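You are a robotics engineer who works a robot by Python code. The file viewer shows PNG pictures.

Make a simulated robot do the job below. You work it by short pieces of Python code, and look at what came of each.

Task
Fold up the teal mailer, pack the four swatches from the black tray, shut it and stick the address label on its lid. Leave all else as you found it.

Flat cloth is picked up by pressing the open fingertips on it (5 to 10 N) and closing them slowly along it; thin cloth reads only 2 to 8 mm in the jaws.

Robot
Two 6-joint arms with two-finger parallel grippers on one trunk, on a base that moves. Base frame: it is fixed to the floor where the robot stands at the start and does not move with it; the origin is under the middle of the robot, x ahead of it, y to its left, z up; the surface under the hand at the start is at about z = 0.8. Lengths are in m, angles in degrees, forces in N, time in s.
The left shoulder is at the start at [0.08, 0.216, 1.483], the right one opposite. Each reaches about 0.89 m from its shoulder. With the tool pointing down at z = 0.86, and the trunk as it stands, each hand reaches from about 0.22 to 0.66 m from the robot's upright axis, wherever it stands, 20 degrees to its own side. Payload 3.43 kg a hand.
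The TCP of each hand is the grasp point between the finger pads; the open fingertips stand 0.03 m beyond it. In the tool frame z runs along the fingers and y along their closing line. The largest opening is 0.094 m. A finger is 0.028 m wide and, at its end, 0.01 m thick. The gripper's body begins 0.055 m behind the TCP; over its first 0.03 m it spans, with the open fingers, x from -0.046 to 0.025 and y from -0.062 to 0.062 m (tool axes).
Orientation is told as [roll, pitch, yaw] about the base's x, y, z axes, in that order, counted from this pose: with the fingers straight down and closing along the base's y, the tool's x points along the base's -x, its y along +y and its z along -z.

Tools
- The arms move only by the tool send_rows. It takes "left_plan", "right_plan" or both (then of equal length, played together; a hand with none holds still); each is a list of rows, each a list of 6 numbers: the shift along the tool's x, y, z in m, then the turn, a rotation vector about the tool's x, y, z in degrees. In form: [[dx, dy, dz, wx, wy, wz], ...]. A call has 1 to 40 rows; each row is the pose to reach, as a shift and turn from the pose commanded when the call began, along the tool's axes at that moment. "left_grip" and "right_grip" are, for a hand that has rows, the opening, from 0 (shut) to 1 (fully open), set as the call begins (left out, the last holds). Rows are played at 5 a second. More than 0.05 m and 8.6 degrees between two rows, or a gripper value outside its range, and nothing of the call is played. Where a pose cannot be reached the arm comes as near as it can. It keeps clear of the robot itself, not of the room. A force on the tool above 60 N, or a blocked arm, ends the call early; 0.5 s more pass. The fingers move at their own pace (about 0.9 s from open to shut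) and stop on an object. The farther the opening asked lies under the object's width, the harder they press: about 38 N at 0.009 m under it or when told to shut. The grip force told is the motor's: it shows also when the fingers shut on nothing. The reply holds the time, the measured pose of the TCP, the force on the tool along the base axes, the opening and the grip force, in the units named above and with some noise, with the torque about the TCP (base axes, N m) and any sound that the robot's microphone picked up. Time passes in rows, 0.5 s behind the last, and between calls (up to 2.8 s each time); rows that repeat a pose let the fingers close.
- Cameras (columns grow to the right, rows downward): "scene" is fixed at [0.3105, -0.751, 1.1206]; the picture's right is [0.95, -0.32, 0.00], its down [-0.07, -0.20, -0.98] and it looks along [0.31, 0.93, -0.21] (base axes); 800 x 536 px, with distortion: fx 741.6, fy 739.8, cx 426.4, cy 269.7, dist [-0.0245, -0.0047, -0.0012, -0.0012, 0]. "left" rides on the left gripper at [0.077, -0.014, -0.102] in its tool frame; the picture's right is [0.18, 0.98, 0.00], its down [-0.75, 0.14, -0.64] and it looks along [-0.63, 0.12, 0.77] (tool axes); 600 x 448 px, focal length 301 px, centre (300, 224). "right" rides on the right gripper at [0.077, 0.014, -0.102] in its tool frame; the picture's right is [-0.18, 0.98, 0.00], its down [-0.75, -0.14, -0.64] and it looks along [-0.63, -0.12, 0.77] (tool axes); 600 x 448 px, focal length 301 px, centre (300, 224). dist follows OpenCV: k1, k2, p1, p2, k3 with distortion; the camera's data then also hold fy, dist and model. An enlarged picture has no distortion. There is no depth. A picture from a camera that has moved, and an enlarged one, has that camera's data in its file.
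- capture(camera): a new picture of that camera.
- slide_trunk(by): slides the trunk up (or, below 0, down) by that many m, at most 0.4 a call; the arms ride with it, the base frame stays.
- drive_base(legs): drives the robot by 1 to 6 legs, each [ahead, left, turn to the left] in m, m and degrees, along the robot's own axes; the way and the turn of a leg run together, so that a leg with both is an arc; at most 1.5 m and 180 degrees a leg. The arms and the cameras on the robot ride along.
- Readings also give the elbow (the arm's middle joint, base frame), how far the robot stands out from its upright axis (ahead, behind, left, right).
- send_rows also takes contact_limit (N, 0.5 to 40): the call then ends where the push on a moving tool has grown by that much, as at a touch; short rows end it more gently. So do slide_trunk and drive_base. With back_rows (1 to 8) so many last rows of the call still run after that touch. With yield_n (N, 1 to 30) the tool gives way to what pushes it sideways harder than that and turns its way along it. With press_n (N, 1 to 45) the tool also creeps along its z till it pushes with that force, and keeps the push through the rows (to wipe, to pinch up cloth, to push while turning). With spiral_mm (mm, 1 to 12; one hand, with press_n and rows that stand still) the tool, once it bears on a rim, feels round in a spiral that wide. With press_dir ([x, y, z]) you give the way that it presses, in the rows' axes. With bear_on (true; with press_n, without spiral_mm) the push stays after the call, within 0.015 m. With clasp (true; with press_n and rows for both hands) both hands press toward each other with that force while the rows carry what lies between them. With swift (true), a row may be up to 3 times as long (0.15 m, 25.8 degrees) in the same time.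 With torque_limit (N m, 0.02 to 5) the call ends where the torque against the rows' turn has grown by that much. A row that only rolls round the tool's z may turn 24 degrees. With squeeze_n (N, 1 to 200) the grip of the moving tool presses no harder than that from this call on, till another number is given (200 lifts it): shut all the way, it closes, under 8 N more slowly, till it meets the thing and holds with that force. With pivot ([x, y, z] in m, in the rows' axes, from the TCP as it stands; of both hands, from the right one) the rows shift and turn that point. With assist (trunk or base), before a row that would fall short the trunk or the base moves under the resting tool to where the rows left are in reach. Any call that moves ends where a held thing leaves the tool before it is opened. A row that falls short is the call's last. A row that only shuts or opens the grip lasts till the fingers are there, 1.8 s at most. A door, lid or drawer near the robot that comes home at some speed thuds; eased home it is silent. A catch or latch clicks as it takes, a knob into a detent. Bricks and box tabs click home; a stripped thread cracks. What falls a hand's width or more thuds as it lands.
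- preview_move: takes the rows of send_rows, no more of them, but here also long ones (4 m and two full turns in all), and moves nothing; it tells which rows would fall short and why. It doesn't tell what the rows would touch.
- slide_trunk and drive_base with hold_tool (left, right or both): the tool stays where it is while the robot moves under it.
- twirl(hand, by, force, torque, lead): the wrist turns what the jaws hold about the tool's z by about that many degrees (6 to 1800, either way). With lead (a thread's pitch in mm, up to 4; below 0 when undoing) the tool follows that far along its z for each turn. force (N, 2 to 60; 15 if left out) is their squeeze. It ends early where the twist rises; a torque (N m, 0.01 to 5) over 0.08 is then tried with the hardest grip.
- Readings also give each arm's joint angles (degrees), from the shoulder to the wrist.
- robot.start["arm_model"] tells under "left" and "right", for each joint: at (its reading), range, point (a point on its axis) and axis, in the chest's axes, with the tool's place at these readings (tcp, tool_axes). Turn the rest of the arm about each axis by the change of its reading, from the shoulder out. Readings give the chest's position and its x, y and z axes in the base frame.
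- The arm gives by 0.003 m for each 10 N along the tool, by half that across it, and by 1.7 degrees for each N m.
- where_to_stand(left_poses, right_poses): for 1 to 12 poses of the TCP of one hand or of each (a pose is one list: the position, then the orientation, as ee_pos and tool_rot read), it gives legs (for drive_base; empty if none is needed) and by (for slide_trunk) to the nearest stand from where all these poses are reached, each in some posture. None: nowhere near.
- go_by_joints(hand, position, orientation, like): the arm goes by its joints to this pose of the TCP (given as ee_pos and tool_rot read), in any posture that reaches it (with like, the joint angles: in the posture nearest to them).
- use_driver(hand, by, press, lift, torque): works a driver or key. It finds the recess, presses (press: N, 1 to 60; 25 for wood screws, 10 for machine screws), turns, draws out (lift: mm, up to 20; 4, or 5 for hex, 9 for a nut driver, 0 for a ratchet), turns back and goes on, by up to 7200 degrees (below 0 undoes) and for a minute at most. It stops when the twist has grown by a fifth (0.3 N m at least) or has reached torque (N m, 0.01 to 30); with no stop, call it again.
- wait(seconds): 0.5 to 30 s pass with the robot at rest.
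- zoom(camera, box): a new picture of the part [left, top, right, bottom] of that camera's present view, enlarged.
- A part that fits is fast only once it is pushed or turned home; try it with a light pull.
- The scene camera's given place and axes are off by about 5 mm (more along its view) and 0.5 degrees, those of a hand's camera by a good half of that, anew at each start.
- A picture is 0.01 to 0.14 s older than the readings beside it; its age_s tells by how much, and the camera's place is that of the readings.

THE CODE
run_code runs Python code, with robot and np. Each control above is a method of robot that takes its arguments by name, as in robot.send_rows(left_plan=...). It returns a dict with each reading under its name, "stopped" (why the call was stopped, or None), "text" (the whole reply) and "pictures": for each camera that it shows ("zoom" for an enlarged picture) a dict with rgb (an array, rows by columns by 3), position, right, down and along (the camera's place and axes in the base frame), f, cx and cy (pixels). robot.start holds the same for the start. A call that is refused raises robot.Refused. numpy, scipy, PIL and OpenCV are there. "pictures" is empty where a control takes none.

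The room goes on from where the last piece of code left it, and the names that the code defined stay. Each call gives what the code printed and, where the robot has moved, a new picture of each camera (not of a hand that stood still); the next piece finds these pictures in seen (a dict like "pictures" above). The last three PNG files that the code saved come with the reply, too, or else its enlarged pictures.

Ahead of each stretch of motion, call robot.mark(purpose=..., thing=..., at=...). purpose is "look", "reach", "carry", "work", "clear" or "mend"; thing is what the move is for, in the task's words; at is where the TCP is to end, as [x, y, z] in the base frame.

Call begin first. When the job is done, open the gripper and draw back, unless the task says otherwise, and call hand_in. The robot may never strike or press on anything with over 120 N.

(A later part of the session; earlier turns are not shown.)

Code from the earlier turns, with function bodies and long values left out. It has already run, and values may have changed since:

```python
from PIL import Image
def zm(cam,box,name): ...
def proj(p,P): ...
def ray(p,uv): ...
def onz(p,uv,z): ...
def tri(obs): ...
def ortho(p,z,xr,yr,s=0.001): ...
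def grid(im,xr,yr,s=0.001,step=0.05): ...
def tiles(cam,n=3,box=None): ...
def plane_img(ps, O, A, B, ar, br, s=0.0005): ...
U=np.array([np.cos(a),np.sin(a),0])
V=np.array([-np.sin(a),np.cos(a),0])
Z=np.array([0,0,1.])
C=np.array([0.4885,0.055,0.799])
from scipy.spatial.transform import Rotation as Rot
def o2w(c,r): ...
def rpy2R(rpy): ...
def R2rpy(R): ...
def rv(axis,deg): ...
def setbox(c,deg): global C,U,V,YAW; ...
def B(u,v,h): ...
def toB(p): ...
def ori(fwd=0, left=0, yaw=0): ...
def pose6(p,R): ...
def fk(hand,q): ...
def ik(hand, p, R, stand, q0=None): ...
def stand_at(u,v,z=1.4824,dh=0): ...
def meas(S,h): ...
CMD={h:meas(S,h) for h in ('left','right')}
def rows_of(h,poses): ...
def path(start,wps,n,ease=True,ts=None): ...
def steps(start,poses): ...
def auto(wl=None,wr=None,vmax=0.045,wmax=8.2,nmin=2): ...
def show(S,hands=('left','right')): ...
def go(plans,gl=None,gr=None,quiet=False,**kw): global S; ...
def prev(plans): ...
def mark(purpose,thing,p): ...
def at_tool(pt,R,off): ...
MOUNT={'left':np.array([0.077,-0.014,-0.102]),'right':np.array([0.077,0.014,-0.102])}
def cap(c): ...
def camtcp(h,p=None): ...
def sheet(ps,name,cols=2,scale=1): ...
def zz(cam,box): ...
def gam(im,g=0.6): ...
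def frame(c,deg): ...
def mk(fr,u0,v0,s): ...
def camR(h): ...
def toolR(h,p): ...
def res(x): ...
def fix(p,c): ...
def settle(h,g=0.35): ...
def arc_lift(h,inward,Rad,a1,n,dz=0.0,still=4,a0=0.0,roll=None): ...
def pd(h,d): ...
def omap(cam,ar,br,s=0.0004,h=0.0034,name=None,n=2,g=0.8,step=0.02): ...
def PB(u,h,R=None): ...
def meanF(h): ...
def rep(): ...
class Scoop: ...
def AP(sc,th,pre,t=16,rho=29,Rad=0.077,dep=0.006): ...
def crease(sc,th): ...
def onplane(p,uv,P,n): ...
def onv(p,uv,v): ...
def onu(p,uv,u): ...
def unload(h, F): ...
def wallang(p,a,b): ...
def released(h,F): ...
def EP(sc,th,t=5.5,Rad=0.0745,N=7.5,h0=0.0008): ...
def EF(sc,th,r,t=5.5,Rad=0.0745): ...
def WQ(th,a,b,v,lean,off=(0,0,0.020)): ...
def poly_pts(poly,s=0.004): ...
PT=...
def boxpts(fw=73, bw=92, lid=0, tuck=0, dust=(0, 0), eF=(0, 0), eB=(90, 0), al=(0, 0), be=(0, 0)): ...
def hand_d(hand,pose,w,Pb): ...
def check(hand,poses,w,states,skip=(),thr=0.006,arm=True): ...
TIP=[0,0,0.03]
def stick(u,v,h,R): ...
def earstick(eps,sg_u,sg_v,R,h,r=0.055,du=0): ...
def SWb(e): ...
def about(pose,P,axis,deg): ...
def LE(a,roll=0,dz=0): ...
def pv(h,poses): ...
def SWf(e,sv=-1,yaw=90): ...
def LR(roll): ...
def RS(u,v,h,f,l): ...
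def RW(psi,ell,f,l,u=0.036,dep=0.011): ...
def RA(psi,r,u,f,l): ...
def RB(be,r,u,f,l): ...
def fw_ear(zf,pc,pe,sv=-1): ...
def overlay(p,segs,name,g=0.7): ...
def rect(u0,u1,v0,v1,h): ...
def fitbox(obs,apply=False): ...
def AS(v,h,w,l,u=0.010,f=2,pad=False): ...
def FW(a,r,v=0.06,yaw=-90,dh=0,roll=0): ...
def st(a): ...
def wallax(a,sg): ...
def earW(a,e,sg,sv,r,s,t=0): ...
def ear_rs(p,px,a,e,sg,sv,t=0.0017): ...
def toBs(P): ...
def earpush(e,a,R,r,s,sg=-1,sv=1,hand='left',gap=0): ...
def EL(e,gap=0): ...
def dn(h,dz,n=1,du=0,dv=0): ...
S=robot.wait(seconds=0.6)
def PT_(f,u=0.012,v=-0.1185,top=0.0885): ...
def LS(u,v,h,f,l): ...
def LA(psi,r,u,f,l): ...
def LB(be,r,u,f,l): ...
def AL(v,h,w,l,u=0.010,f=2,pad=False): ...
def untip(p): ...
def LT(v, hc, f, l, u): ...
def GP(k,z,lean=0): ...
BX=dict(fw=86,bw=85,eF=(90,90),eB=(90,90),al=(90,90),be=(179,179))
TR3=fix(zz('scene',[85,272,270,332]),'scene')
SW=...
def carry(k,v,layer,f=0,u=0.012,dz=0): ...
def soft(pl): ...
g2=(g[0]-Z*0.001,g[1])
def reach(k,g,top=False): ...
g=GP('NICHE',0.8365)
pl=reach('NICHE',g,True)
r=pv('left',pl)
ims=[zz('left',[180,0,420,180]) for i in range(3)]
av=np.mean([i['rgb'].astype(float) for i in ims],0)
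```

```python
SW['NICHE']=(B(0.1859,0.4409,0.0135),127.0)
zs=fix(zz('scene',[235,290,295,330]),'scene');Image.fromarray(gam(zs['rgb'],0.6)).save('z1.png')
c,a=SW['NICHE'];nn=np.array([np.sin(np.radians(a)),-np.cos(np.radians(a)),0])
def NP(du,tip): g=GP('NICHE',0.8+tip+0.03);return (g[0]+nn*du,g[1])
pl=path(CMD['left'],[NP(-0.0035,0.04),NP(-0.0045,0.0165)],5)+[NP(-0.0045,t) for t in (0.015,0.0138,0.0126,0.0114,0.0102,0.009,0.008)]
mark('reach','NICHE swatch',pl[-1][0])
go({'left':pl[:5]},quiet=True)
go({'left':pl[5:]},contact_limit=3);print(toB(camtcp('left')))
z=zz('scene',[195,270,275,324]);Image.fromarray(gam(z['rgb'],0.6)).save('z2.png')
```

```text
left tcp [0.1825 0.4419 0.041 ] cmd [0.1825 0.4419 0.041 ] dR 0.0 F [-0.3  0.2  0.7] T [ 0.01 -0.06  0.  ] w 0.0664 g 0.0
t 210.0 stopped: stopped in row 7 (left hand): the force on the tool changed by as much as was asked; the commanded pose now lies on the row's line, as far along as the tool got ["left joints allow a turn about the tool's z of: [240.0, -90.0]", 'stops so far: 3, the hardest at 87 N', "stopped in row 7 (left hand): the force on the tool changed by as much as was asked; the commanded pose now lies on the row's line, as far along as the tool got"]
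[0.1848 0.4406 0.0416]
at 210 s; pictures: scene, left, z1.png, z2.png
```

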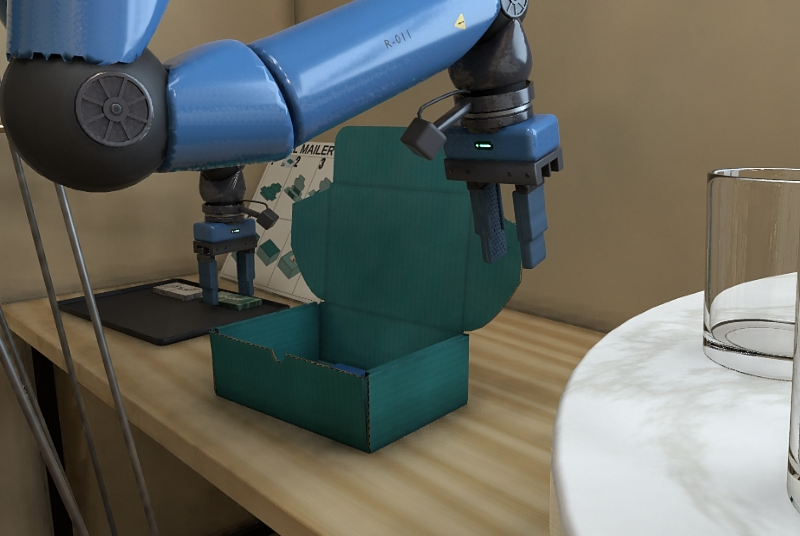

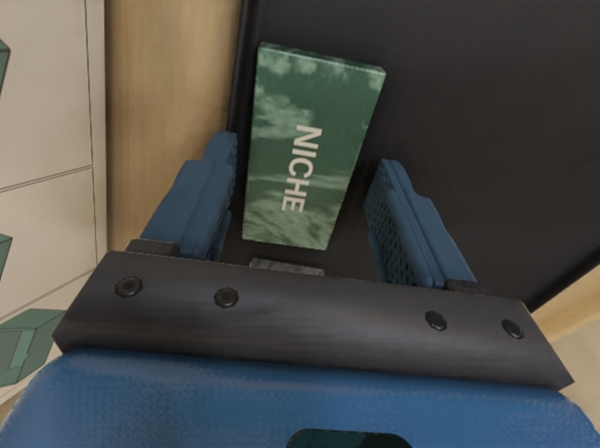

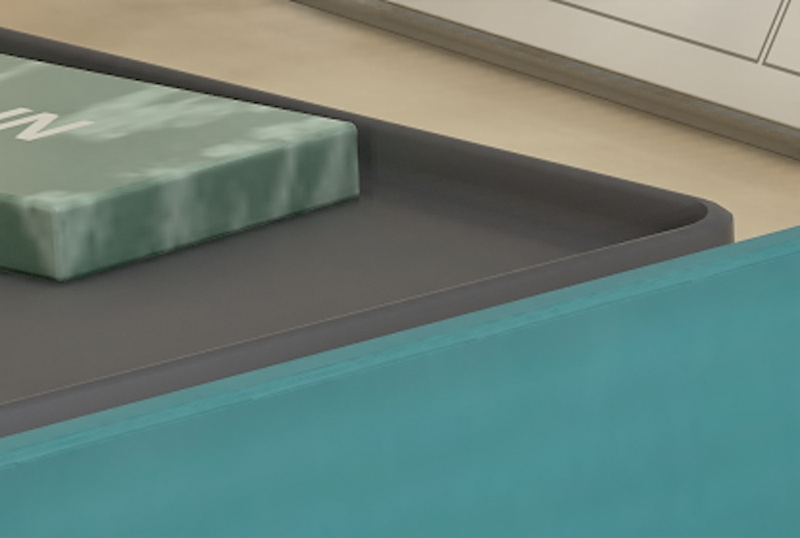

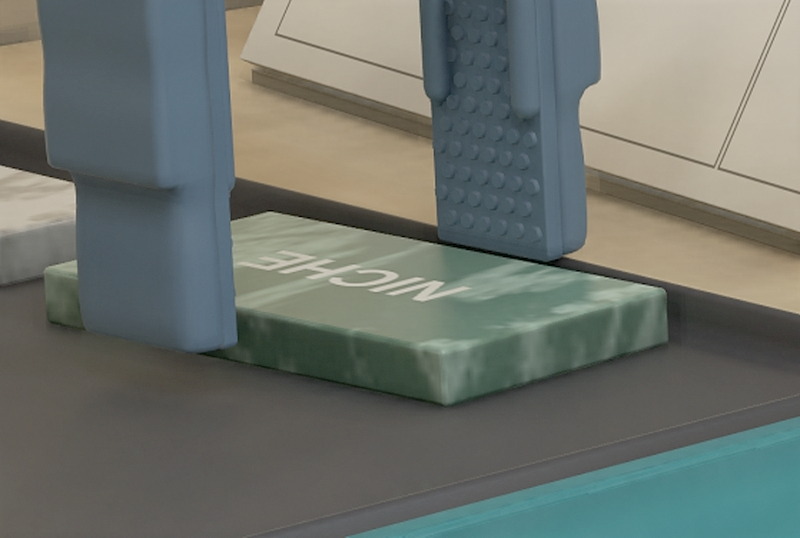

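```python
p,R=CMD['left']
pl=[(p-nn*d-Z*h,R) for d,h in ((0.004,0.0004),(0.008,0.0006),(0.012,0.0009),(0.015,0.0022),(0.018,0.0038),(0.019,0.0045))]
mark('work','NICHE swatch',pl[-1][0])
go({'left':pl},contact_limit=6);print(toB(camtcp('left')))
z=zz('scene',[195,270,275,324]);Image.fromarray(gam(z['rgb'],0.6)).save('z2.png')
```

```text
left tcp [0.1638 0.4401 0.0382] cmd [0.1635 0.4405 0.0365] dR 0.1 F [0.  0.4 0.7] T [ 0.03 -0.03  0.01] w 0.0665 g 0.9
t 211.5 stopped: None ["left joints allow a turn about the tool's z of: [240.0, -90.0]", 'stops so far: 3, the hardest at 87 N']
[0.1647 0.4396 0.039 ]
at 211 s; pictures: scene, left, z2.png
```

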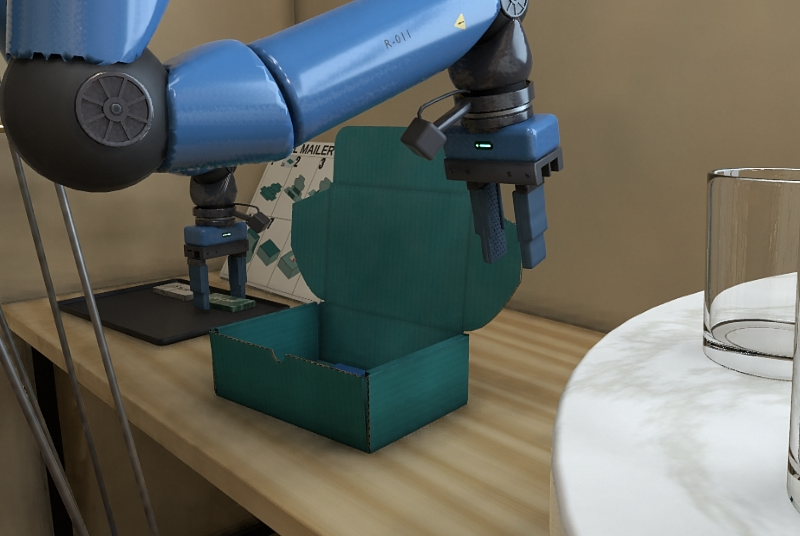

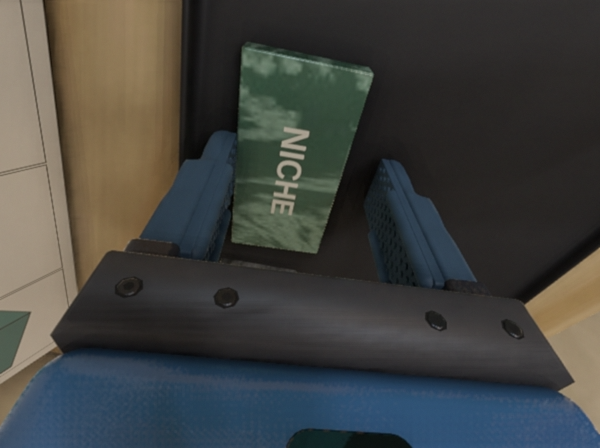

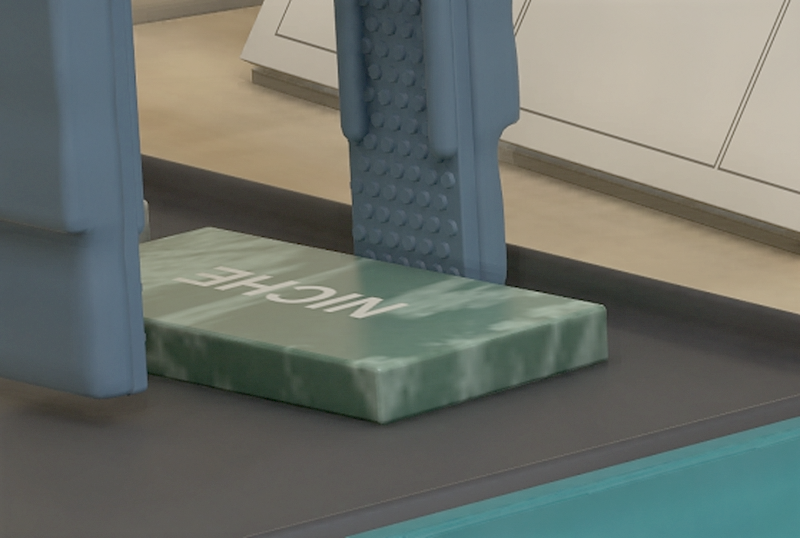

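```python
g2=(CMD['left'][0]-Z*0.001+nn*0.002,CMD['left'][1])
mark('reach','NICHE swatch',g2[0])
go({'left':[g2]*6},gl=0.03,squeeze_n=20)
if 0.046<S['left_gripper_width']<0.052 and S['left_grasp_force']>12:
    pl=soft(carry('NICHE',-0.04,1,u=0.015,dz=0.0025));r=pv('left',pl);print(r,len(pl))
    check('left',pl[:-3],0.05,BX,thr=0.008)
    if r=='ok':
        mark('carry','NICHE swatch',pl[-1][0])
        go({'left':pl});print(toB(camtcp('left')))
```

```text
left tcp [0.1659 0.4395 0.0375] cmd [0.1655 0.4407 0.0355] dR 0.1 F [-0.  -0.4 -0.6] T [ 0.01 -0.02 -0.02] w 0.0497 g 19.1
t 212.8 stopped: None ['left_mean force: [0.07, 0.02, 0.1]', 'right_mean force: [0.09, -0.06, -0.36]', "left joints allow a turn about the tool's z of: [240.0, -90.0]", 'stops so far: 3, the hardest at 87 N']
ok 22
9 [0.04  0.22  0.148] ['body-dustL 6']
10 [0.024 0.194 0.149] ['body-dustL 2']
left tcp [ 0.0151 -0.0406  0.0488] cmd [ 0.015  -0.04    0.0475] dR 0.2 F [ 0.5 -0.2 -2. ] T [ 0.   -0.01  0.  ] w 0.0494 g 19.2
t 217.7 stopped: None ["left joints allow a turn about the tool's z of: [220.0, -120.0]", 'stops so far: 3, the hardest at 87 N']
[ 0.0162 -0.0417  0.0493]
at 218 s; pictures: scene, left
```

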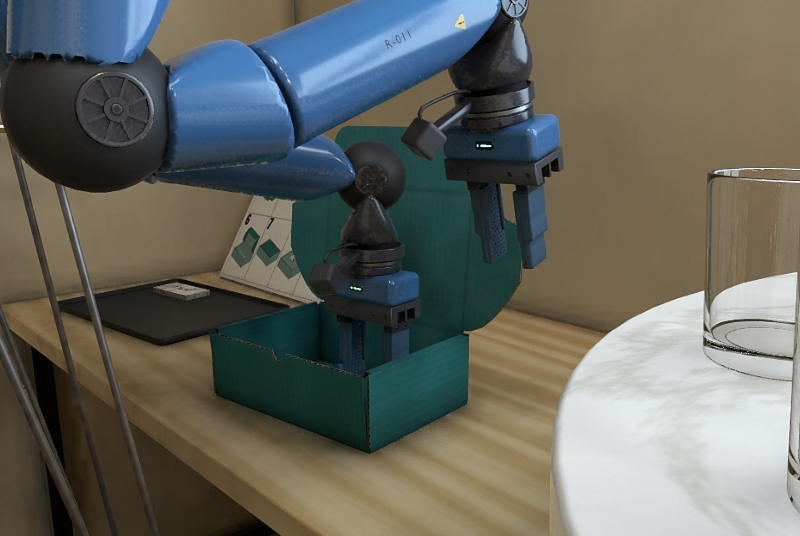

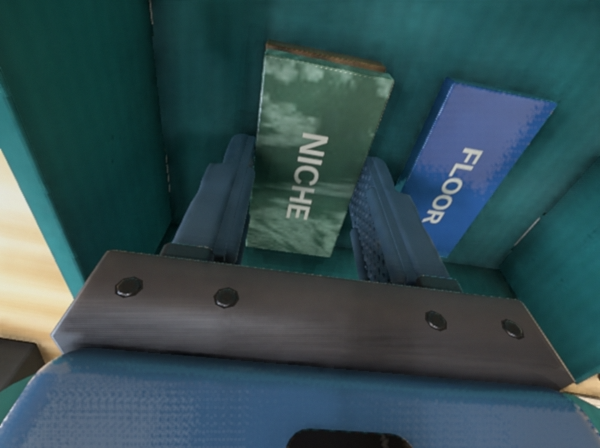

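```python
go({'left':dn('left',0.0037,2)})
SW['WALL']=(B(0.1738,0.5657,0.0135),123.0)
def GW(f,tipc,du=-0.0015,dv=0):
    c,a=SW['WALL'];R=rv(Z,a-YAW)@ori(f,0,0);p=at_tool(np.array([c[0],c[1],0.8])+U*du+V*dv,R,TIP)[0]
    return (p+Z*(tipc+0.014*np.sin(np.radians(f))),R)
for f in (6,9,12,15):
    g=GW(f,0.006);print(f,toB(g[0]),robot.preview_move(left_plan=rows_of('left',[(g[0]+Z*0.06,g[1]),g]))['text'][:200])
```

```text
left tcp [ 0.0156 -0.0397  0.0461] cmd [ 0.015  -0.04    0.0438] dR 0.2 F [0.  0.2 0.4] T [-0.   -0.06 -0.01] w 0.0494 g 19.1
t 218.3 stopped: None ["left joints allow a turn about the tool's z of: [220.0, -120.0]", 'stops so far: 3, the hardest at 87 N']
6 [0.1723 0.5626 0.0373] every row is in reach
9 [0.1723 0.561  0.0378] every row is in reach
12 [0.1723 0.5595 0.0383] every row is in reach
15 [0.1723 0.5579 0.0386] every row is in reach
at 218 s; pictures: scene
```

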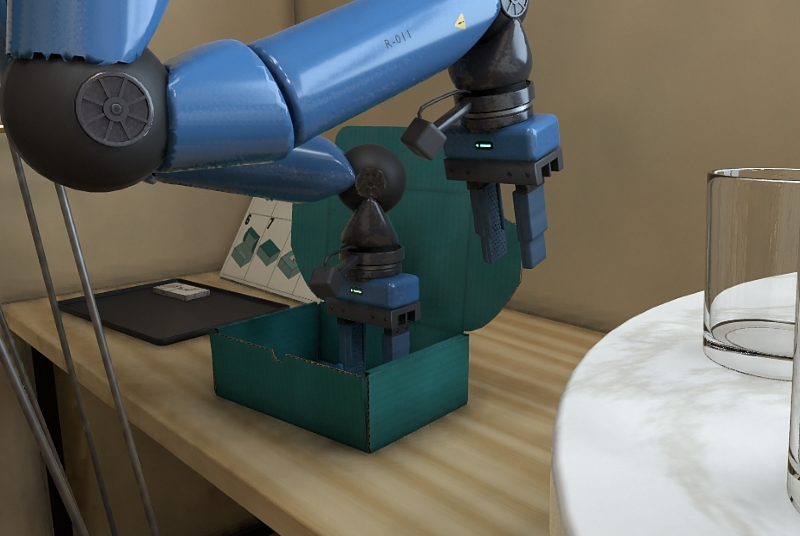

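```python
g=GW(9,0.006);p,R=CMD['left']
wl=[(p+Z*0.035,R),(B(0.006,-0.01,0.127),ori(0,0,2)),(B(-0.004,0.17,0.145),ori(0,0,22)),(B(0.035,0.35,0.135),rv(Z,62)@ori(5,0,0)),(g[0]+Z*0.035,g[1])]
pl=[CMD['left']]*2+auto(wl=wl,vmax=0.047,wmax=8.3)['left'];r=pv('left',pl);print(r,len(pl))
import io,contextlib
def chk(*a,**k):
    s=io.StringIO()
    with contextlib.redirect_stdout(s): check(*a,**k)
    t=s.getvalue();print(t,end='');return not any(x for x in t.split('\n') if x and 'IK' not in x)
if chk('left',pl[3:],0.062,BX,thr=0.008) and r=='ok':
    mark('reach','WALL swatch',g[0])
    go({'left':pl},gl=0.062);print(settle('left',0.85))
    omap('left',(0.13,0.26),(0.48,0.66),s=0.00025,h=0.0135,g=0.5,step=0.01)
```

```text
ok 23
left tcp [0.1727 0.5599 0.0749] cmd [0.1723 0.561  0.0728] dR 0.4 F [ 0.6 -0.2  0.2] T [-0.03  0.01  0.02] w 0.0618 g 0.0
t 224.0 stopped: None ["left joints allow a turn about the tool's z of: [230.0, -100.0]", 'stops so far: 3, the hardest at 87 N']
[0.1725 0.5599 0.0744]
at 224 s; pictures: scene, left, o_left.png
```

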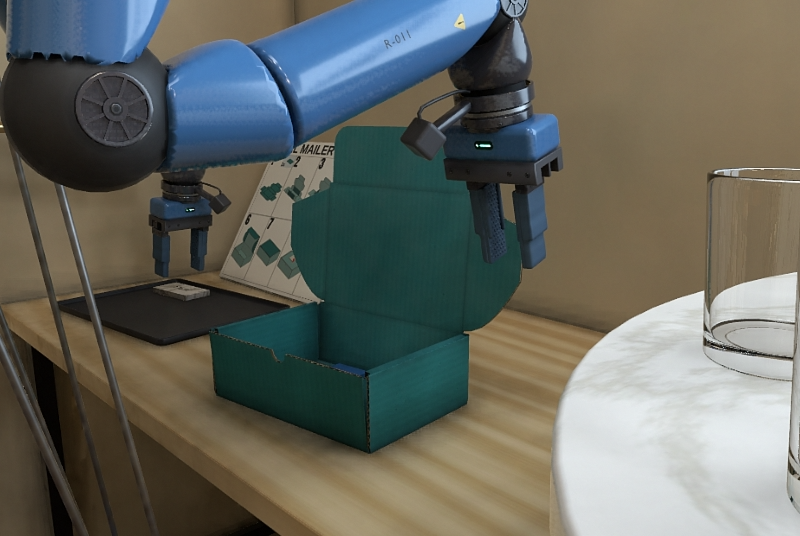

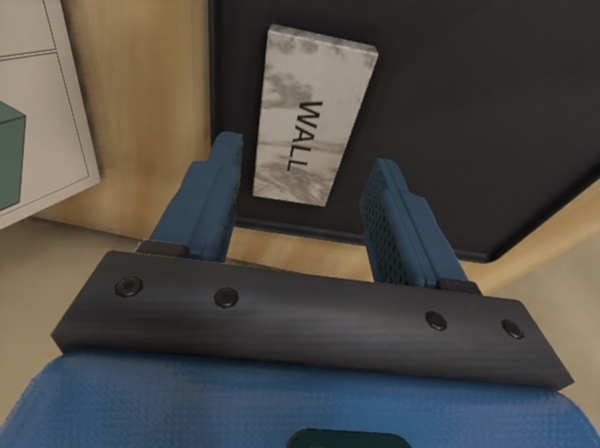

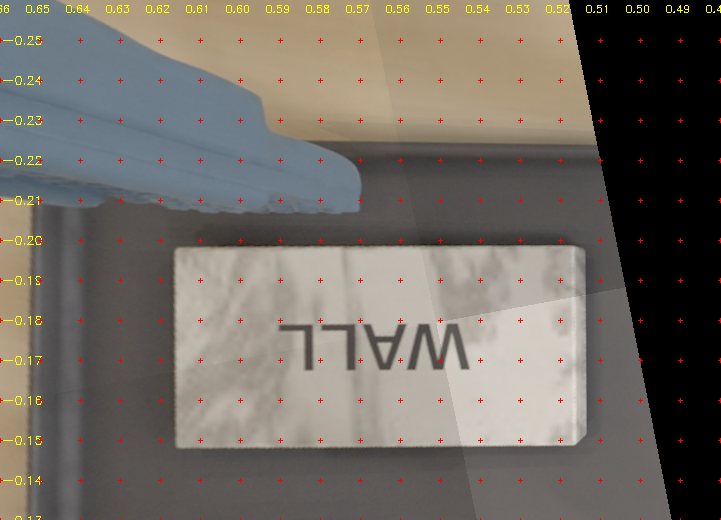

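```python
go({'left':path(CMD['left'],[(g[0]+Z*0.004,g[1])],2,ease=False)+[g]},quiet=True)
if abs(S['left_force'][2])<5:
    go({'left':[g]},gl=0.03,squeeze_n=20)
    if 0.046<S['left_gripper_width']<0.052 and S['left_grasp_force']>12:
        hb=(meas(S,'left')[0][2]+camtcp('left')[2])/2-0.8045;print(hb)
        p,R=CMD['left'];e=(B(0.0075,0.0385,0.0124+hb-0.0005),ori(9,0,0))
        wl=[(p+Z*0.035,R),(B(0.06,0.38,0.135),rv(Z,65)@ori(9,0,0)),(B(-0.002,0.18,0.15),rv(Z,20)@ori(9,0,0)),(B(0.003,0.065,0.128),ori(9,0,0)),(e[0]+Z*0.03,e[1]),e]
        pl=soft(auto(wl=wl,vmax=0.046,wmax=8.3)['left']);r=pv('left',pl);print(r,len(pl))
        if chk('left',pl[:-3],0.05,BX,thr=0.008) and r=='ok':
            mark('carry','WALL swatch',e[0])
            go({'left':pl});print(toB(camtcp('left')))
else: show(S)
```

```text
left tcp [0.1738 0.5613 0.0381] cmd [0.1723 0.561  0.0378] dR 0.4 F [-0.9  0.7  1.6] T [ 0.03  0.01 -0.01] w 0.0495 g 19.0
t 226.2 stopped: None ['left_mean force: [-0.25, 0.15, 0.67]', 'right_mean force: [-0.2, -0.08, -0.08]', "left joints allow a turn about the tool's z of: [240.0, -100.0]", 'stops so far: 3, the hardest at 87 N']
0.03406476122064861
ok 25
left tcp [0.0089 0.0371 0.0479] cmd [0.0075 0.0385 0.046 ] dR 0.4 F [-0.2  2.3  2.4] T [ 0.07  0.   -0.01] w 0.0495 g 18.4
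t 231.5 stopped: None ["left joints allow a turn about the tool's z of: [210.0, -120.0]", 'stops so far: 3, the hardest at 87 N']
[0.0067 0.0369 0.0477]
at 232 s; pictures: scene, left
```

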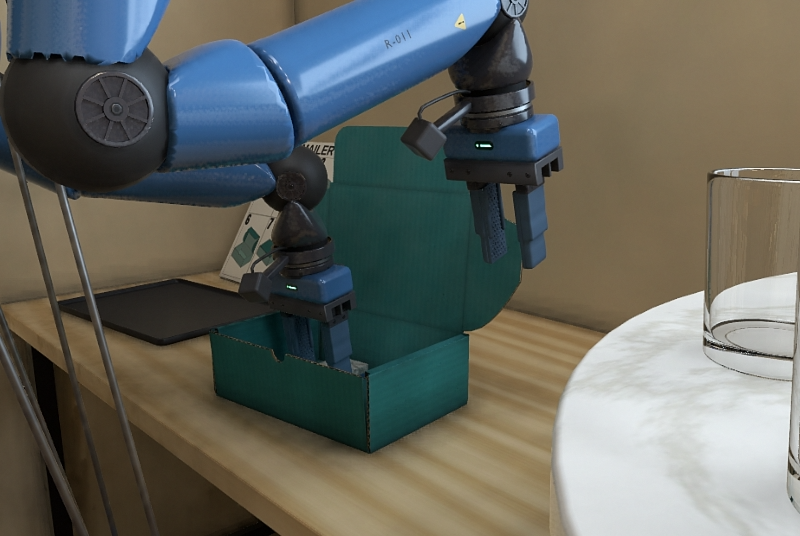

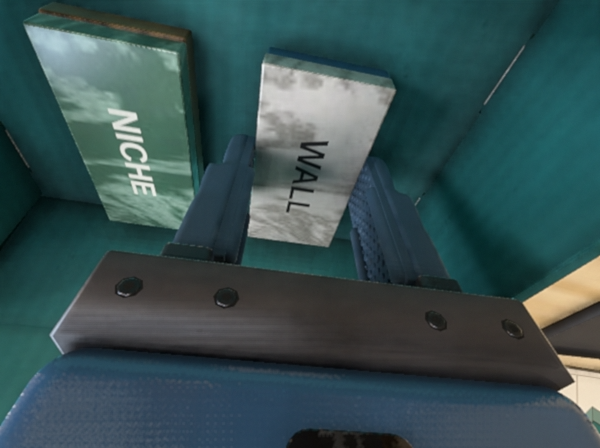

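```python
lidz=fix(zz('scene',[280,115,540,345]),'scene');Image.fromarray(gam(lidz['rgb'],0.7)).save('z1.png')
RC=fix(cap('right'),'right');zr=fix(zz('right',[340,40,520,260]),'right');Image.fromarray(gam(zr['rgb'],0.7)).save('z2.png')
def lidax(th):
    r=np.radians(th);return -np.cos(r)*U+np.sin(r)*Z,-np.sin(r)*U-np.cos(r)*Z   # along the lid, toward its inner side
def DP(sv,e,th,H,s=0.135,d=0.055,lean=0,half=0.110):
    a,n=lidax(th);er=np.radians(e);x=sv*V*np.cos(er)+n*np.sin(er)
    p=H+sv*half*V+a*s+x*d;lr=np.radians(lean)
    z_=-(a*np.cos(lr)+x*np.sin(lr));x_=x*np.cos(lr)-a*np.sin(lr)
    return (p,np.array([x_,np.cross(z_,x_),z_]).T)
H0=B(0.0857,0,0.0792);H1=B(0.081,0,0.0795)
for th in (55,48,42):
    L=[DP(1,0,95,H0,s=0.19),DP(1,0,95,H0),DP(1,50,95,H0),DP(1,95,95,H0),DP(1,95,70,H1),DP(1,95,th,H1),DP(1,95,th,H1,s=0.175)]
    R_=[DP(-1,0,95,H0,s=0.19),DP(-1,0,95,H0),DP(-1,50,95,H0),DP(-1,95,95,H0),DP(-1,95,70,H1),DP(-1,95,th,H1),DP(-1,95,th,H1,s=0.175)]
    print(th,robot.preview_move(left_plan=rows_of('left',L),right_plan=rows_of('right',R_))['text'])
```

```text
55 left hand would fall short: row 1, 2, 3, 4 (row 1: joint 5 at its end (1 is at the shoulder); short by 0.059 m and 20.0 degrees; another posture of the arm reaches the last pose; with assist the robot looks for a place from which the rows are in reach)
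right hand would fall short: row 1, 2, 3, 4 (row 1: joint 5 at its end (1 is at the shoulder); short by 0.054 m and 45.0 degrees; another posture of the arm reaches the last pose; with assist the robot looks for a place from which the rows are in reach)
48 left hand would fall short: row 1, 2, 3, 4, 7 (row 1: joint 5 at its end (1 is at the shoulder); short by 0.059 m and 20.0 degrees; no clear posture reaches the last pose from here; it does with the base -0.071 m ahead and 0.071 to the left; it does with the tool turned by [-9.0, -7.0, -10.0] degrees about the base axes; with assist the robot looks for a place from which the rows are in reach)
right hand would fall short: row 1, 2, 3, 4 (row 1: joint 5 at its end (1 is at the shoulder); short by 0.054 m and 45.0 degrees; another posture of the arm reaches the last pose; with assist the robot looks for a place from which the rows are in reach)
42 left hand would fall short: row 1, 2, 3, 4, 6, 7 (row 1: joint 5 at its end (1 is at the shoulder); short by 0.059 m and 20.0 degrees; no clear posture reaches the last pose from here; it does with the base -0.1 m ahead and 0.0 to the left; it does with the tool turned by [-12.0, 4.0, -9.0] degrees about the base axes; with assist the robot looks for a place from which the rows are in reach)
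right hand would fall short: row 1, 2, 3, 4 (row 1: joint 5 at its end (1 is at the shoulder); short by 0.054 m and 45.0 degrees; another posture of the arm reaches the last pose; with assist the robot looks for a place from which the rows are in reach)
at 232 s; pictures: scene, z1.png, z2.png
```

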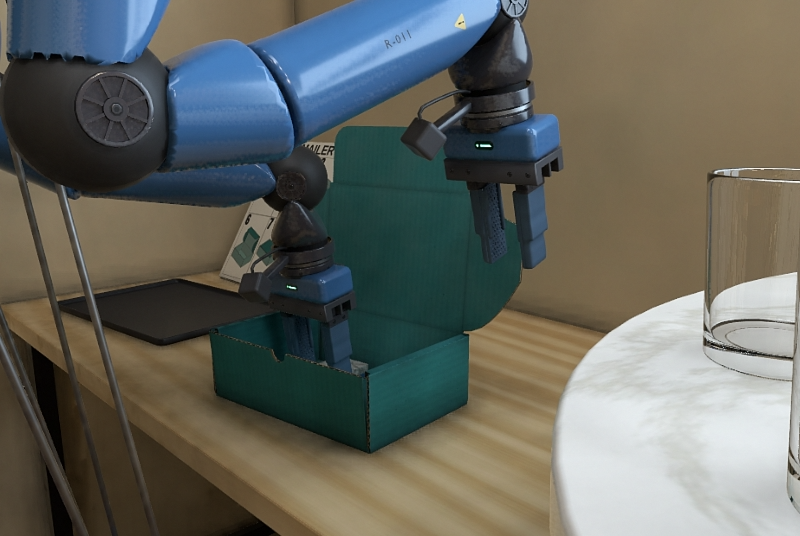

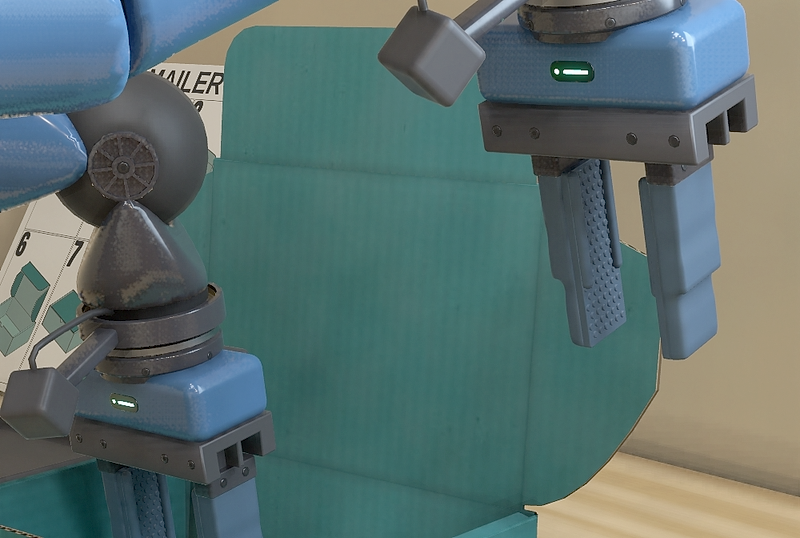

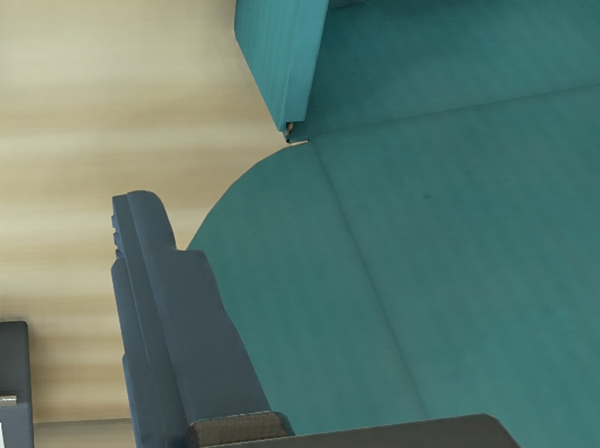

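```python
hd=np.array([np.cos(np.radians(33.5)),np.sin(np.radians(33.5)),0])
def sh(L,D): return [(p+hd*D,R) for p,R in L]
def TP(th,phi,H,t=0.042,v=0.114,tilt=0,L=0.156):
    a,n=lidax(th);K=H+a*L;a2,n2=lidax(th-phi)
    p=K+a2*t+V*v;tr=np.radians(tilt)
    z_=-V*np.cos(tr)+a2*np.sin(tr);x_=-a2*np.cos(tr)-V*np.sin(tr)
    return (p,np.array([x_,np.cross(z_,x_),z_]).T)
for D in (0.10,0.14,0.18,0.22):
    th=42
    L=[DP(1,0,95,H0,s=0.175),DP(1,0,95,H0),DP(1,50,95,H0),DP(1,95,95,H0),DP(1,95,70,H1),DP(1,95,th,H1),DP(1,95,th,H1,s=0.175)]
    R_=[DP(-1,0,95,H0,s=0.175),DP(-1,0,95,H0),DP(-1,50,95,H0),DP(-1,95,95,H0),DP(-1,95,70,H1),DP(-1,95,th,H1),DP(-1,95,th,H1,s=0.175)]
    print(D,robot.preview_move(left_plan=rows_of('left',sh(L,D)),right_plan=rows_of('right',sh(R_,D)))['text'][:600])
    T=[L[-1],TP(50,0,H1,v=0.17),TP(50,0,H1),TP(45,35,H1),TP(38,70,H1),TP(30,102,H1),TP(22,100,H1),TP(22,100,H1,v=0.17)]
    print('   tuck',robot.preview_move(left_plan=rows_of('left',sh(T,D)))['text'][:400])
print([ (j['at'],j['range']) for j in robot.start['arm_model']['left']['joints']] if 'joints' in robot.start['arm_model']['left'] else robot.start['arm_model']['left'].keys())
```

```text
0.1 right hand would fall short: row 1, 4 (row 1: joint 5 at its end (1 is at the shoulder); short by 0.058 m and 28.0 degrees; another posture of the arm reaches the last pose; with assist the robot looks for a place from which the rows are in reach)
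   tuck left hand would fall short: row 4, 5 (row 4: joint 6 at its end (1 is at the shoulder); short by 0.013 m and 12.0 degrees; another posture of the arm reaches the last pose; with assist the robot looks for a place from which the rows are in reach)
0.14 every row is in reach
   tuck left hand would fall short: row 4, 5, 8 (row 4: joint 6 at its end (1 is at the shoulder); short by 0.013 m and 13.0 degrees; the last pose is in reach with the trunk moved by -0.1 m; with assist the robot looks for a place from which the rows are in reach)
0.18 every row is in reach
   tuck left hand would fall short: row 4, 5, 6, 7, 8 (row 4: joint 6 at its end (1 is at the shoulder); short by 0.015 m and 14.0 degrees; the last pose is in reach with the trunk moved by -0.1 m; with assist the robot looks for a place from which the rows are in reach)
0.22 every row is in reach
   tuck left hand would fall short: row 4, 5, 6, 7, 8 (row 4: joint 6 at its end (1 is at the shoulder); short by 0.017 m and 19.0 degrees; the last pose is in reach with the trunk moved by -0.15 m; with assist the robot looks for a place from which the rows are in reach)
dict_keys(['at', 'range', 'point', 'axis', 'slides', 'tcp', 'tool_axes'])
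at 232 s; pictures: scene
```

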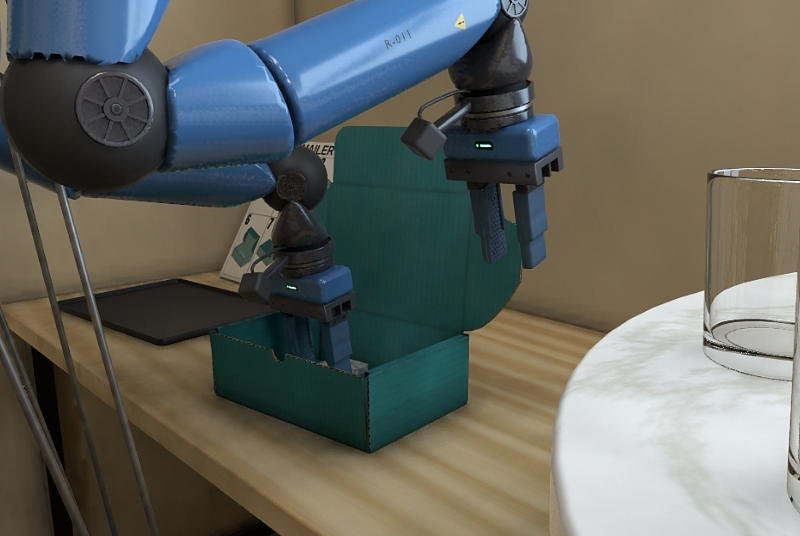

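```python
p,R=CMD['left']
wl=[(p+Z*0.035,R),(B(-0.002,0.06,0.13),ori(10,0,-12)),(B(-0.005,0.13,0.19),ori(12,0,-55))]
pl=[CMD['left']]*2+auto(wl=wl)['left'];r=pv('left',pl);print(r,len(pl))
if chk('left',pl[3:],0.064,BX,thr=0.008) and r=='ok':
    mark('clear','WALL swatch',pl[-1][0])
    go({'left':pl},gl=0.064,squeeze_n=200)
```

```text
ok 12
left tcp [-0.0038  0.1304  0.1903] cmd [-0.005  0.13   0.19 ] dR 0.4 F [ 0.1  0.9 -0.5] T [-0.01  0.02 -0.03] w 0.065 g 0.0
t 234.7 stopped: None ["left joints allow a turn about the tool's z of: [140.0, -190.0]", 'stops so far: 3, the hardest at 87 N']
at 235 s; pictures: scene, left
```

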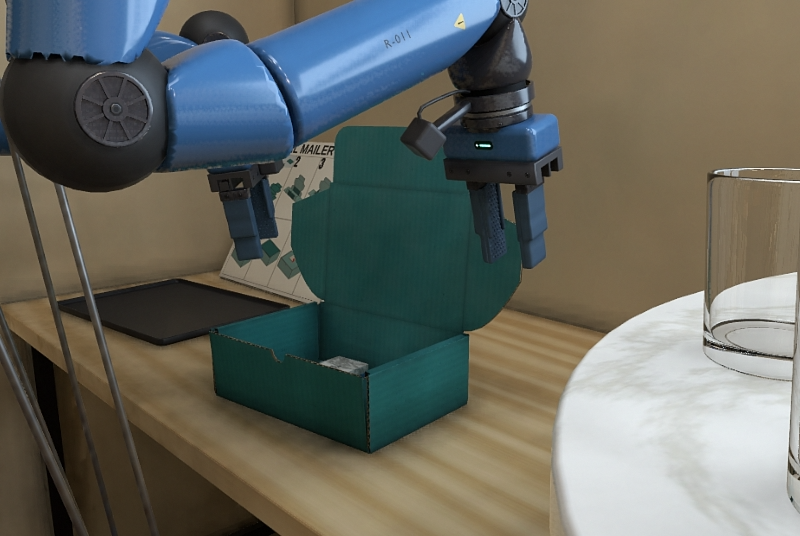

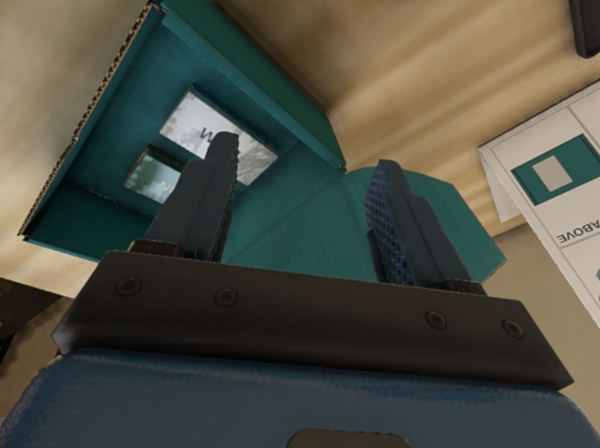

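```python
LC=fix(cap('left'),'left');zl=fix(zz('left',[320,130,540,300]),'left');zl2=fix(zz('left',[0,0,360,270]),'left')
card=zz('left',[480,90,600,260]);
sheet([gam(zl['rgb'],0.7),gam(zl2['rgb'],0.6)],'z1.png')
lidz=fix(zz('scene',[200,115,540,460]),'scene');Image.fromarray(gam(lidz['rgb'],0.7)).save('z2.png')
Image.fromarray(np.rot90(card['rgb'],2)).save('z3.png');cardf=fix(card,'left')
```

```text
at 235 s; pictures: z1.png, z2.png, z3.png
```

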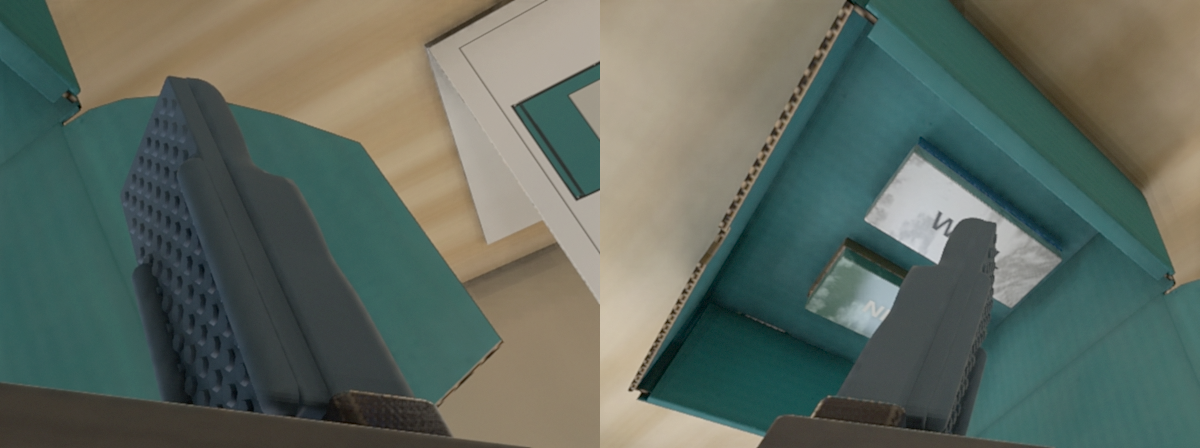

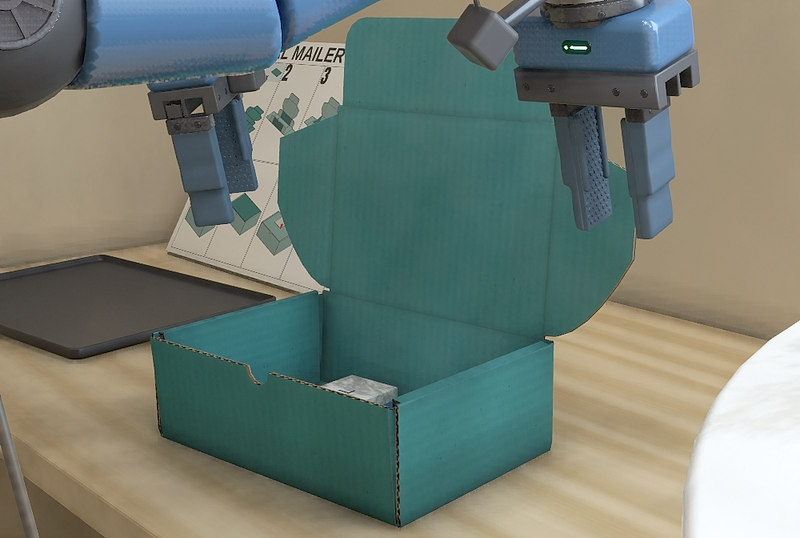

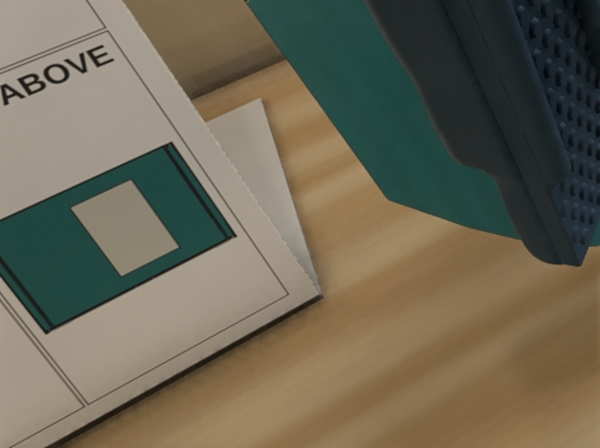

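```python
for nm,a,b in (('dust top',(zl,(502,342)),(280,138)),('dust low',(zl,(360,142)),(279,208)),('dust root',(zl,(65,124)),(329,291)),('front wall R top',(zl2,(33,387)),(392,407)),('front wall L top',(zl2,(249,3)),(153,338))):
    X,r=tri([a,(lidz,b)]);print(nm,toB(X),np.round(r[0],4))
print('front top edge',[toB(onz(zl2,px,0.8795)) for px in ((249,3),(122,228),(33,387))])
print('side top inner',[toB(onz(zl2,px,0.8828)) for px in ((268,38),(550,278))])
t0=S['time_s']
mark('reach','dust flaps of the mailer',DP(1,0,95,H0)[0])
S=robot.drive_base(legs=[[-0.15,0,0]]);print(S['time_s']-t0);print(S['text'])
```

```text
dust top [0.0981 0.1761 0.2023] 0.0004
dust low [0.0954 0.1767 0.1427] 0.0014
dust root [0.0862 0.1088 0.0808] 0.0005
front wall R top [-0.0836 -0.1188  0.0785] 0.0019
front wall L top [-0.084   0.1152  0.0789] 0.0006
front top edge [array([-0.0845,  0.1157,  0.0795]), array([-0.0848,  0.0101,  0.0795]), array([-0.0849, -0.1149,  0.0795])]
side top inner [array([-0.076 ,  0.1122,  0.0828]), array([0.0707, 0.1105, 0.0828])]
2.0
time_s: 236.7
left_ee_pos: [0.2691, 0.05, 0.9908]
left_tool_rot: [9.6, -7.0, -22.5]
left_force: [-0.3, -0.3, -0.3]
left_wrist_torque: [-0.04, 0.0, -0.02]
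left_gripper_width: 0.065
left_grasp_force: 0.1
left_joint angles: [-33.2, -11.0, 0.0, 120.6, -6.2, -99.5, -24.1]
left_elbow: [-0.0744, 0.0245, 1.1191]
right_ee_pos: [0.4749, -0.2244, 1.0126]
right_tool_rot: [0.0, -15.1, 33.2]
right_force: [-0.2, -0.4, 0.3]
right_wrist_torque: [-0.01, -0.01, -0.01]
right_gripper_width: 0.0319
right_grasp_force: 0.1
right_joint angles: [14.9, -15.0, 0.0, 127.7, 3.7, -98.1, -13.3]
right_elbow: [0.1425, -0.3506, 1.1215]
trunk travel left (down, up): [-0.814, 0.026]
robot x, y, heading: [0.0073, -0.1957, 34.0]
stands out: [0.402, 0.384, 0.383, 0.37]
chest position: [0.0089, -0.1993, 1.4828]
chest axes: [[0.8309, 0.5564, 0.0011], [-0.5564, 0.8309, 0.0], [-0.0009, -0.0006, 1.0]]
stops so far: 3, the hardest at 87 N
at 237 s; pictures: scene, right, left
```

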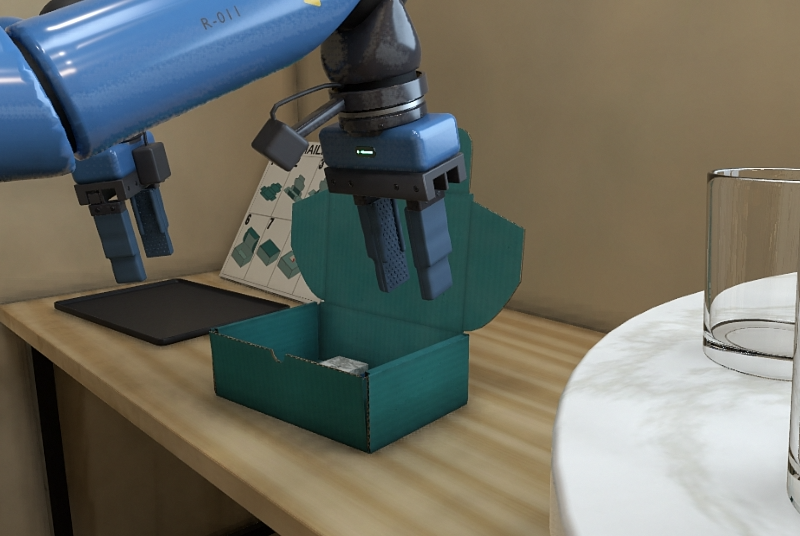

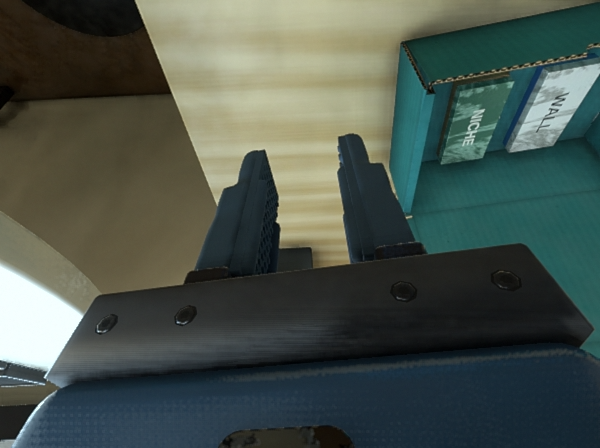

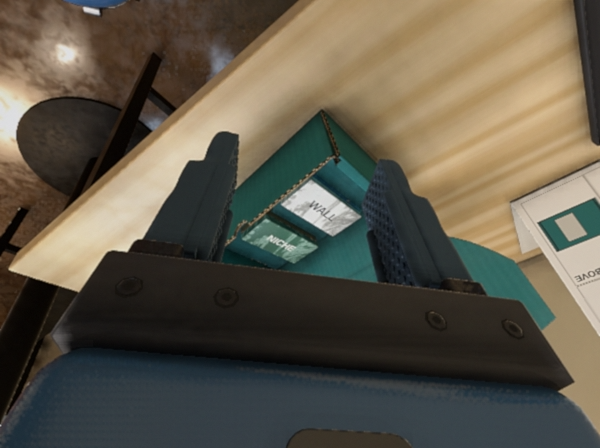

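```python
ST=S
def rebase(h):
    ps=[cap(h) for i in range(4)]
    Rs=[toolR(h,p) for p in ps]+[meas(S,h)[1]];R=Rot.from_matrix(np.array(Rs)).mean().as_matrix()
    P=np.mean([p['position']-R@MOUNT[h] for p in ps]+[meas(S,h)[0]],0);print(h,toB(P),np.degrees(Rot.from_matrix(np.array([r.T@R for r in Rs])).magnitude()).round(2));CMD[h]=(P,R)
rebase('left');rebase('right')
RC=fix(cap('right'),'right');LC=fix(cap('left'),'left')
print(toB(onz(RC,(401,42),0.801)),toB(onz(RC,(411,217),0.881)),toB(onz(LC,(323,110),0.801)),toB(onu(LC,(555,319),0.098)*0+C),onu(LC,(555,319),0.098))
H0=B(0.0872,-0.0008,0.0792);H1=B(0.083,-0.0008,0.0795);TH0=95.2
wl=[(B(-0.03,0.165,0.245),ori(6,0,-80)),DP(1,0,TH0,H0,s=0.185),DP(1,0,TH0,H0)]
wr=[(B(-0.03,-0.195,0.255),ori(6,0,60)),DP(-1,0,TH0,H0,s=0.185),DP(-1,0,TH0,H0)]
pp=auto(wl=wl,wr=wr);print(len(pp['left']));prev(pp)
BX=dict(fw=86,bw=84.5,eF=(90,90),eB=(90,90),al=(90,90),be=(179,179))
print(PT['dust'].min(0),PT['dust'].max(0))
# true dust flap outline
ss,dd=np.meshgrid(np.arange(0.005,0.1481,0.003),np.arange(0,0.0671,0.00291));lo=np.interp(dd,[0,0.011,0.029,0.052,0.067],[0.005,0.006,0.015,0.039,0.070]);hi=0.148-0.358*dd
m=(ss>=lo)&(ss<=hi);PT['dust']=np.c_[ss[m],dd[m]]
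for h in pp: print(h);check(h,pp[h],0.03,BX,thr=0.009)
```

```text
left [-0.1544  0.1284  0.1906] [0.04 0.04 0.04 0.04 0.17]
right [-0.13   -0.2135  0.213 ] [0.03 0.03 0.03 0.03 0.13]
[-0.081  -0.1225  0.001 ] [ 0.0854 -0.1141  0.081 ] [-0.0783  0.1207  0.001 ] [0. 0. 0.] [0.098  0.1759 0.2026]
16
right hand would fall short: row 10, 11 (row 10: joint 5 at its end (1 is at the shoulder); short by 0.009 m and 3.0 degrees; another posture of the arm reaches the last pose; with assist the robot looks for a place from which the rows are in reach)
[0.002 0.   ] [0.147 0.068]
left
Traceback (most recent call last):
  File "code164", line 18, in <module>
    for h in pp: print(h);check(h,pp[h],0.03,BX,thr=0.009)
                          ~~~~~^^^^^^^^^^^^^^^^^^^^^^^^^^^
  File "code64", line 50, in check
    q,e,el=ik(hand,*ps,ST,q);wr=ps[0]-0.205*ps[1][:,2]
           ~~^^^^^^^^^^^^^^^
  File "code11", line 14, in ik
    Rc=rv(Z,stand[2]);pc=np.array([stand[0],stand[1],stand[3]])
            ~~~~~^^^
KeyError: 2
at 237 s; pictures: scene
```

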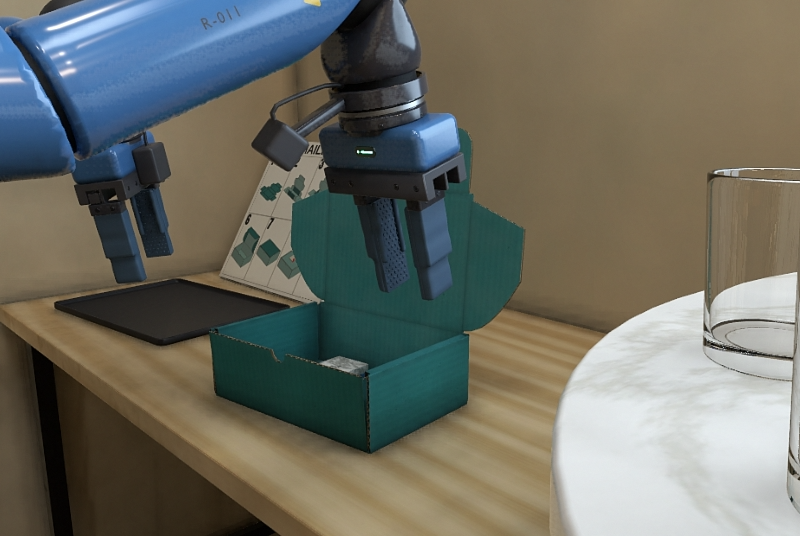

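```python
ST=(0.0089,-0.1993,33.8,1.4828)
wl=[(B(-0.02,0.19,0.225),ori(7,0,-80)),DP(1,0,TH0-3,H0,s=0.158,d=0.092),DP(1,0,TH0,H0,s=0.15,d=0.075),DP(1,0,TH0,H0)]
wr=[(B(-0.02,-0.21,0.232),ori(8,0,60)),DP(-1,0,TH0-3,H0,s=0.158,d=0.092),DP(-1,0,TH0,H0,s=0.15,d=0.075),DP(-1,0,TH0,H0)]
pp=auto(wl=wl,wr=wr);print(len(pp['left']));prev(pp)
for h in pp: print(h);check(h,pp[h],0.034,BX,thr=0.009)
```

```text
16
every row is in reach
left
right
at 237 s; pictures: scene
```

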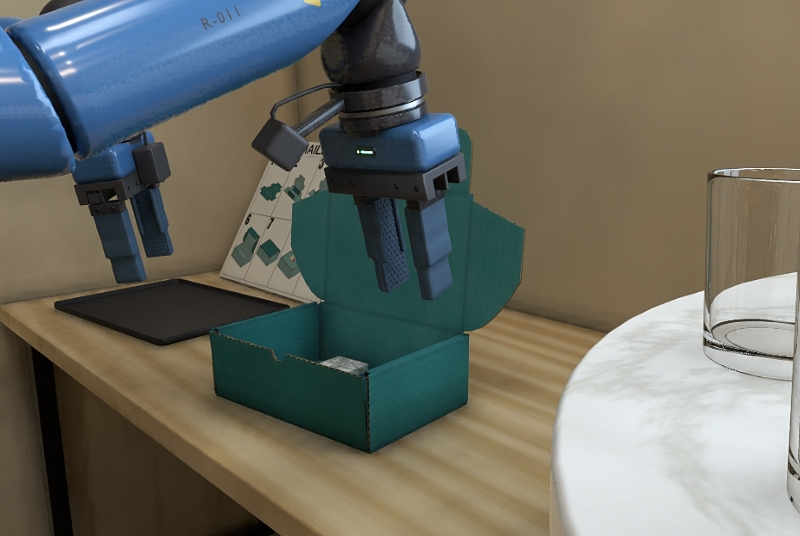

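```python
mark('reach','dust flaps of the mailer',pp['left'][-1][0])
go(pp,gl=0.034,gr=0.034);print(settle('left',0.8),settle('right',0.8),toB(pp['left'][-1][0]),toB(pp['right'][-1][0]))
```

```text
left tcp [0.1021 0.1664 0.2135] cmd [0.0994 0.1642 0.2136] dR 0.2 F [0.9 0.6 0.9] T [ 0.   -0.01  0.  ] w 0.0338 g 0.1
right tcp [ 0.1009 -0.1645  0.2125] cmd [ 0.0994 -0.1658  0.2136] dR 0.2 F [0.6 0.1 0.6] T [ 0.02 -0.02  0.  ] w 0.0342 g 0.0
t 241.0 stopped: None ["left joints allow a turn about the tool's z of: [90.0, -250.0]", "right joints allow a turn about the tool's z of: [260.0, -80.0]", 'stops so far: 3, the hardest at 87 N']
[0.1017 0.166  0.2137] [ 0.1006 -0.1653  0.2123] [0.0994 0.1642 0.2136] [ 0.0994 -0.1658  0.2136]
at 241 s; pictures: scene, right, left
```

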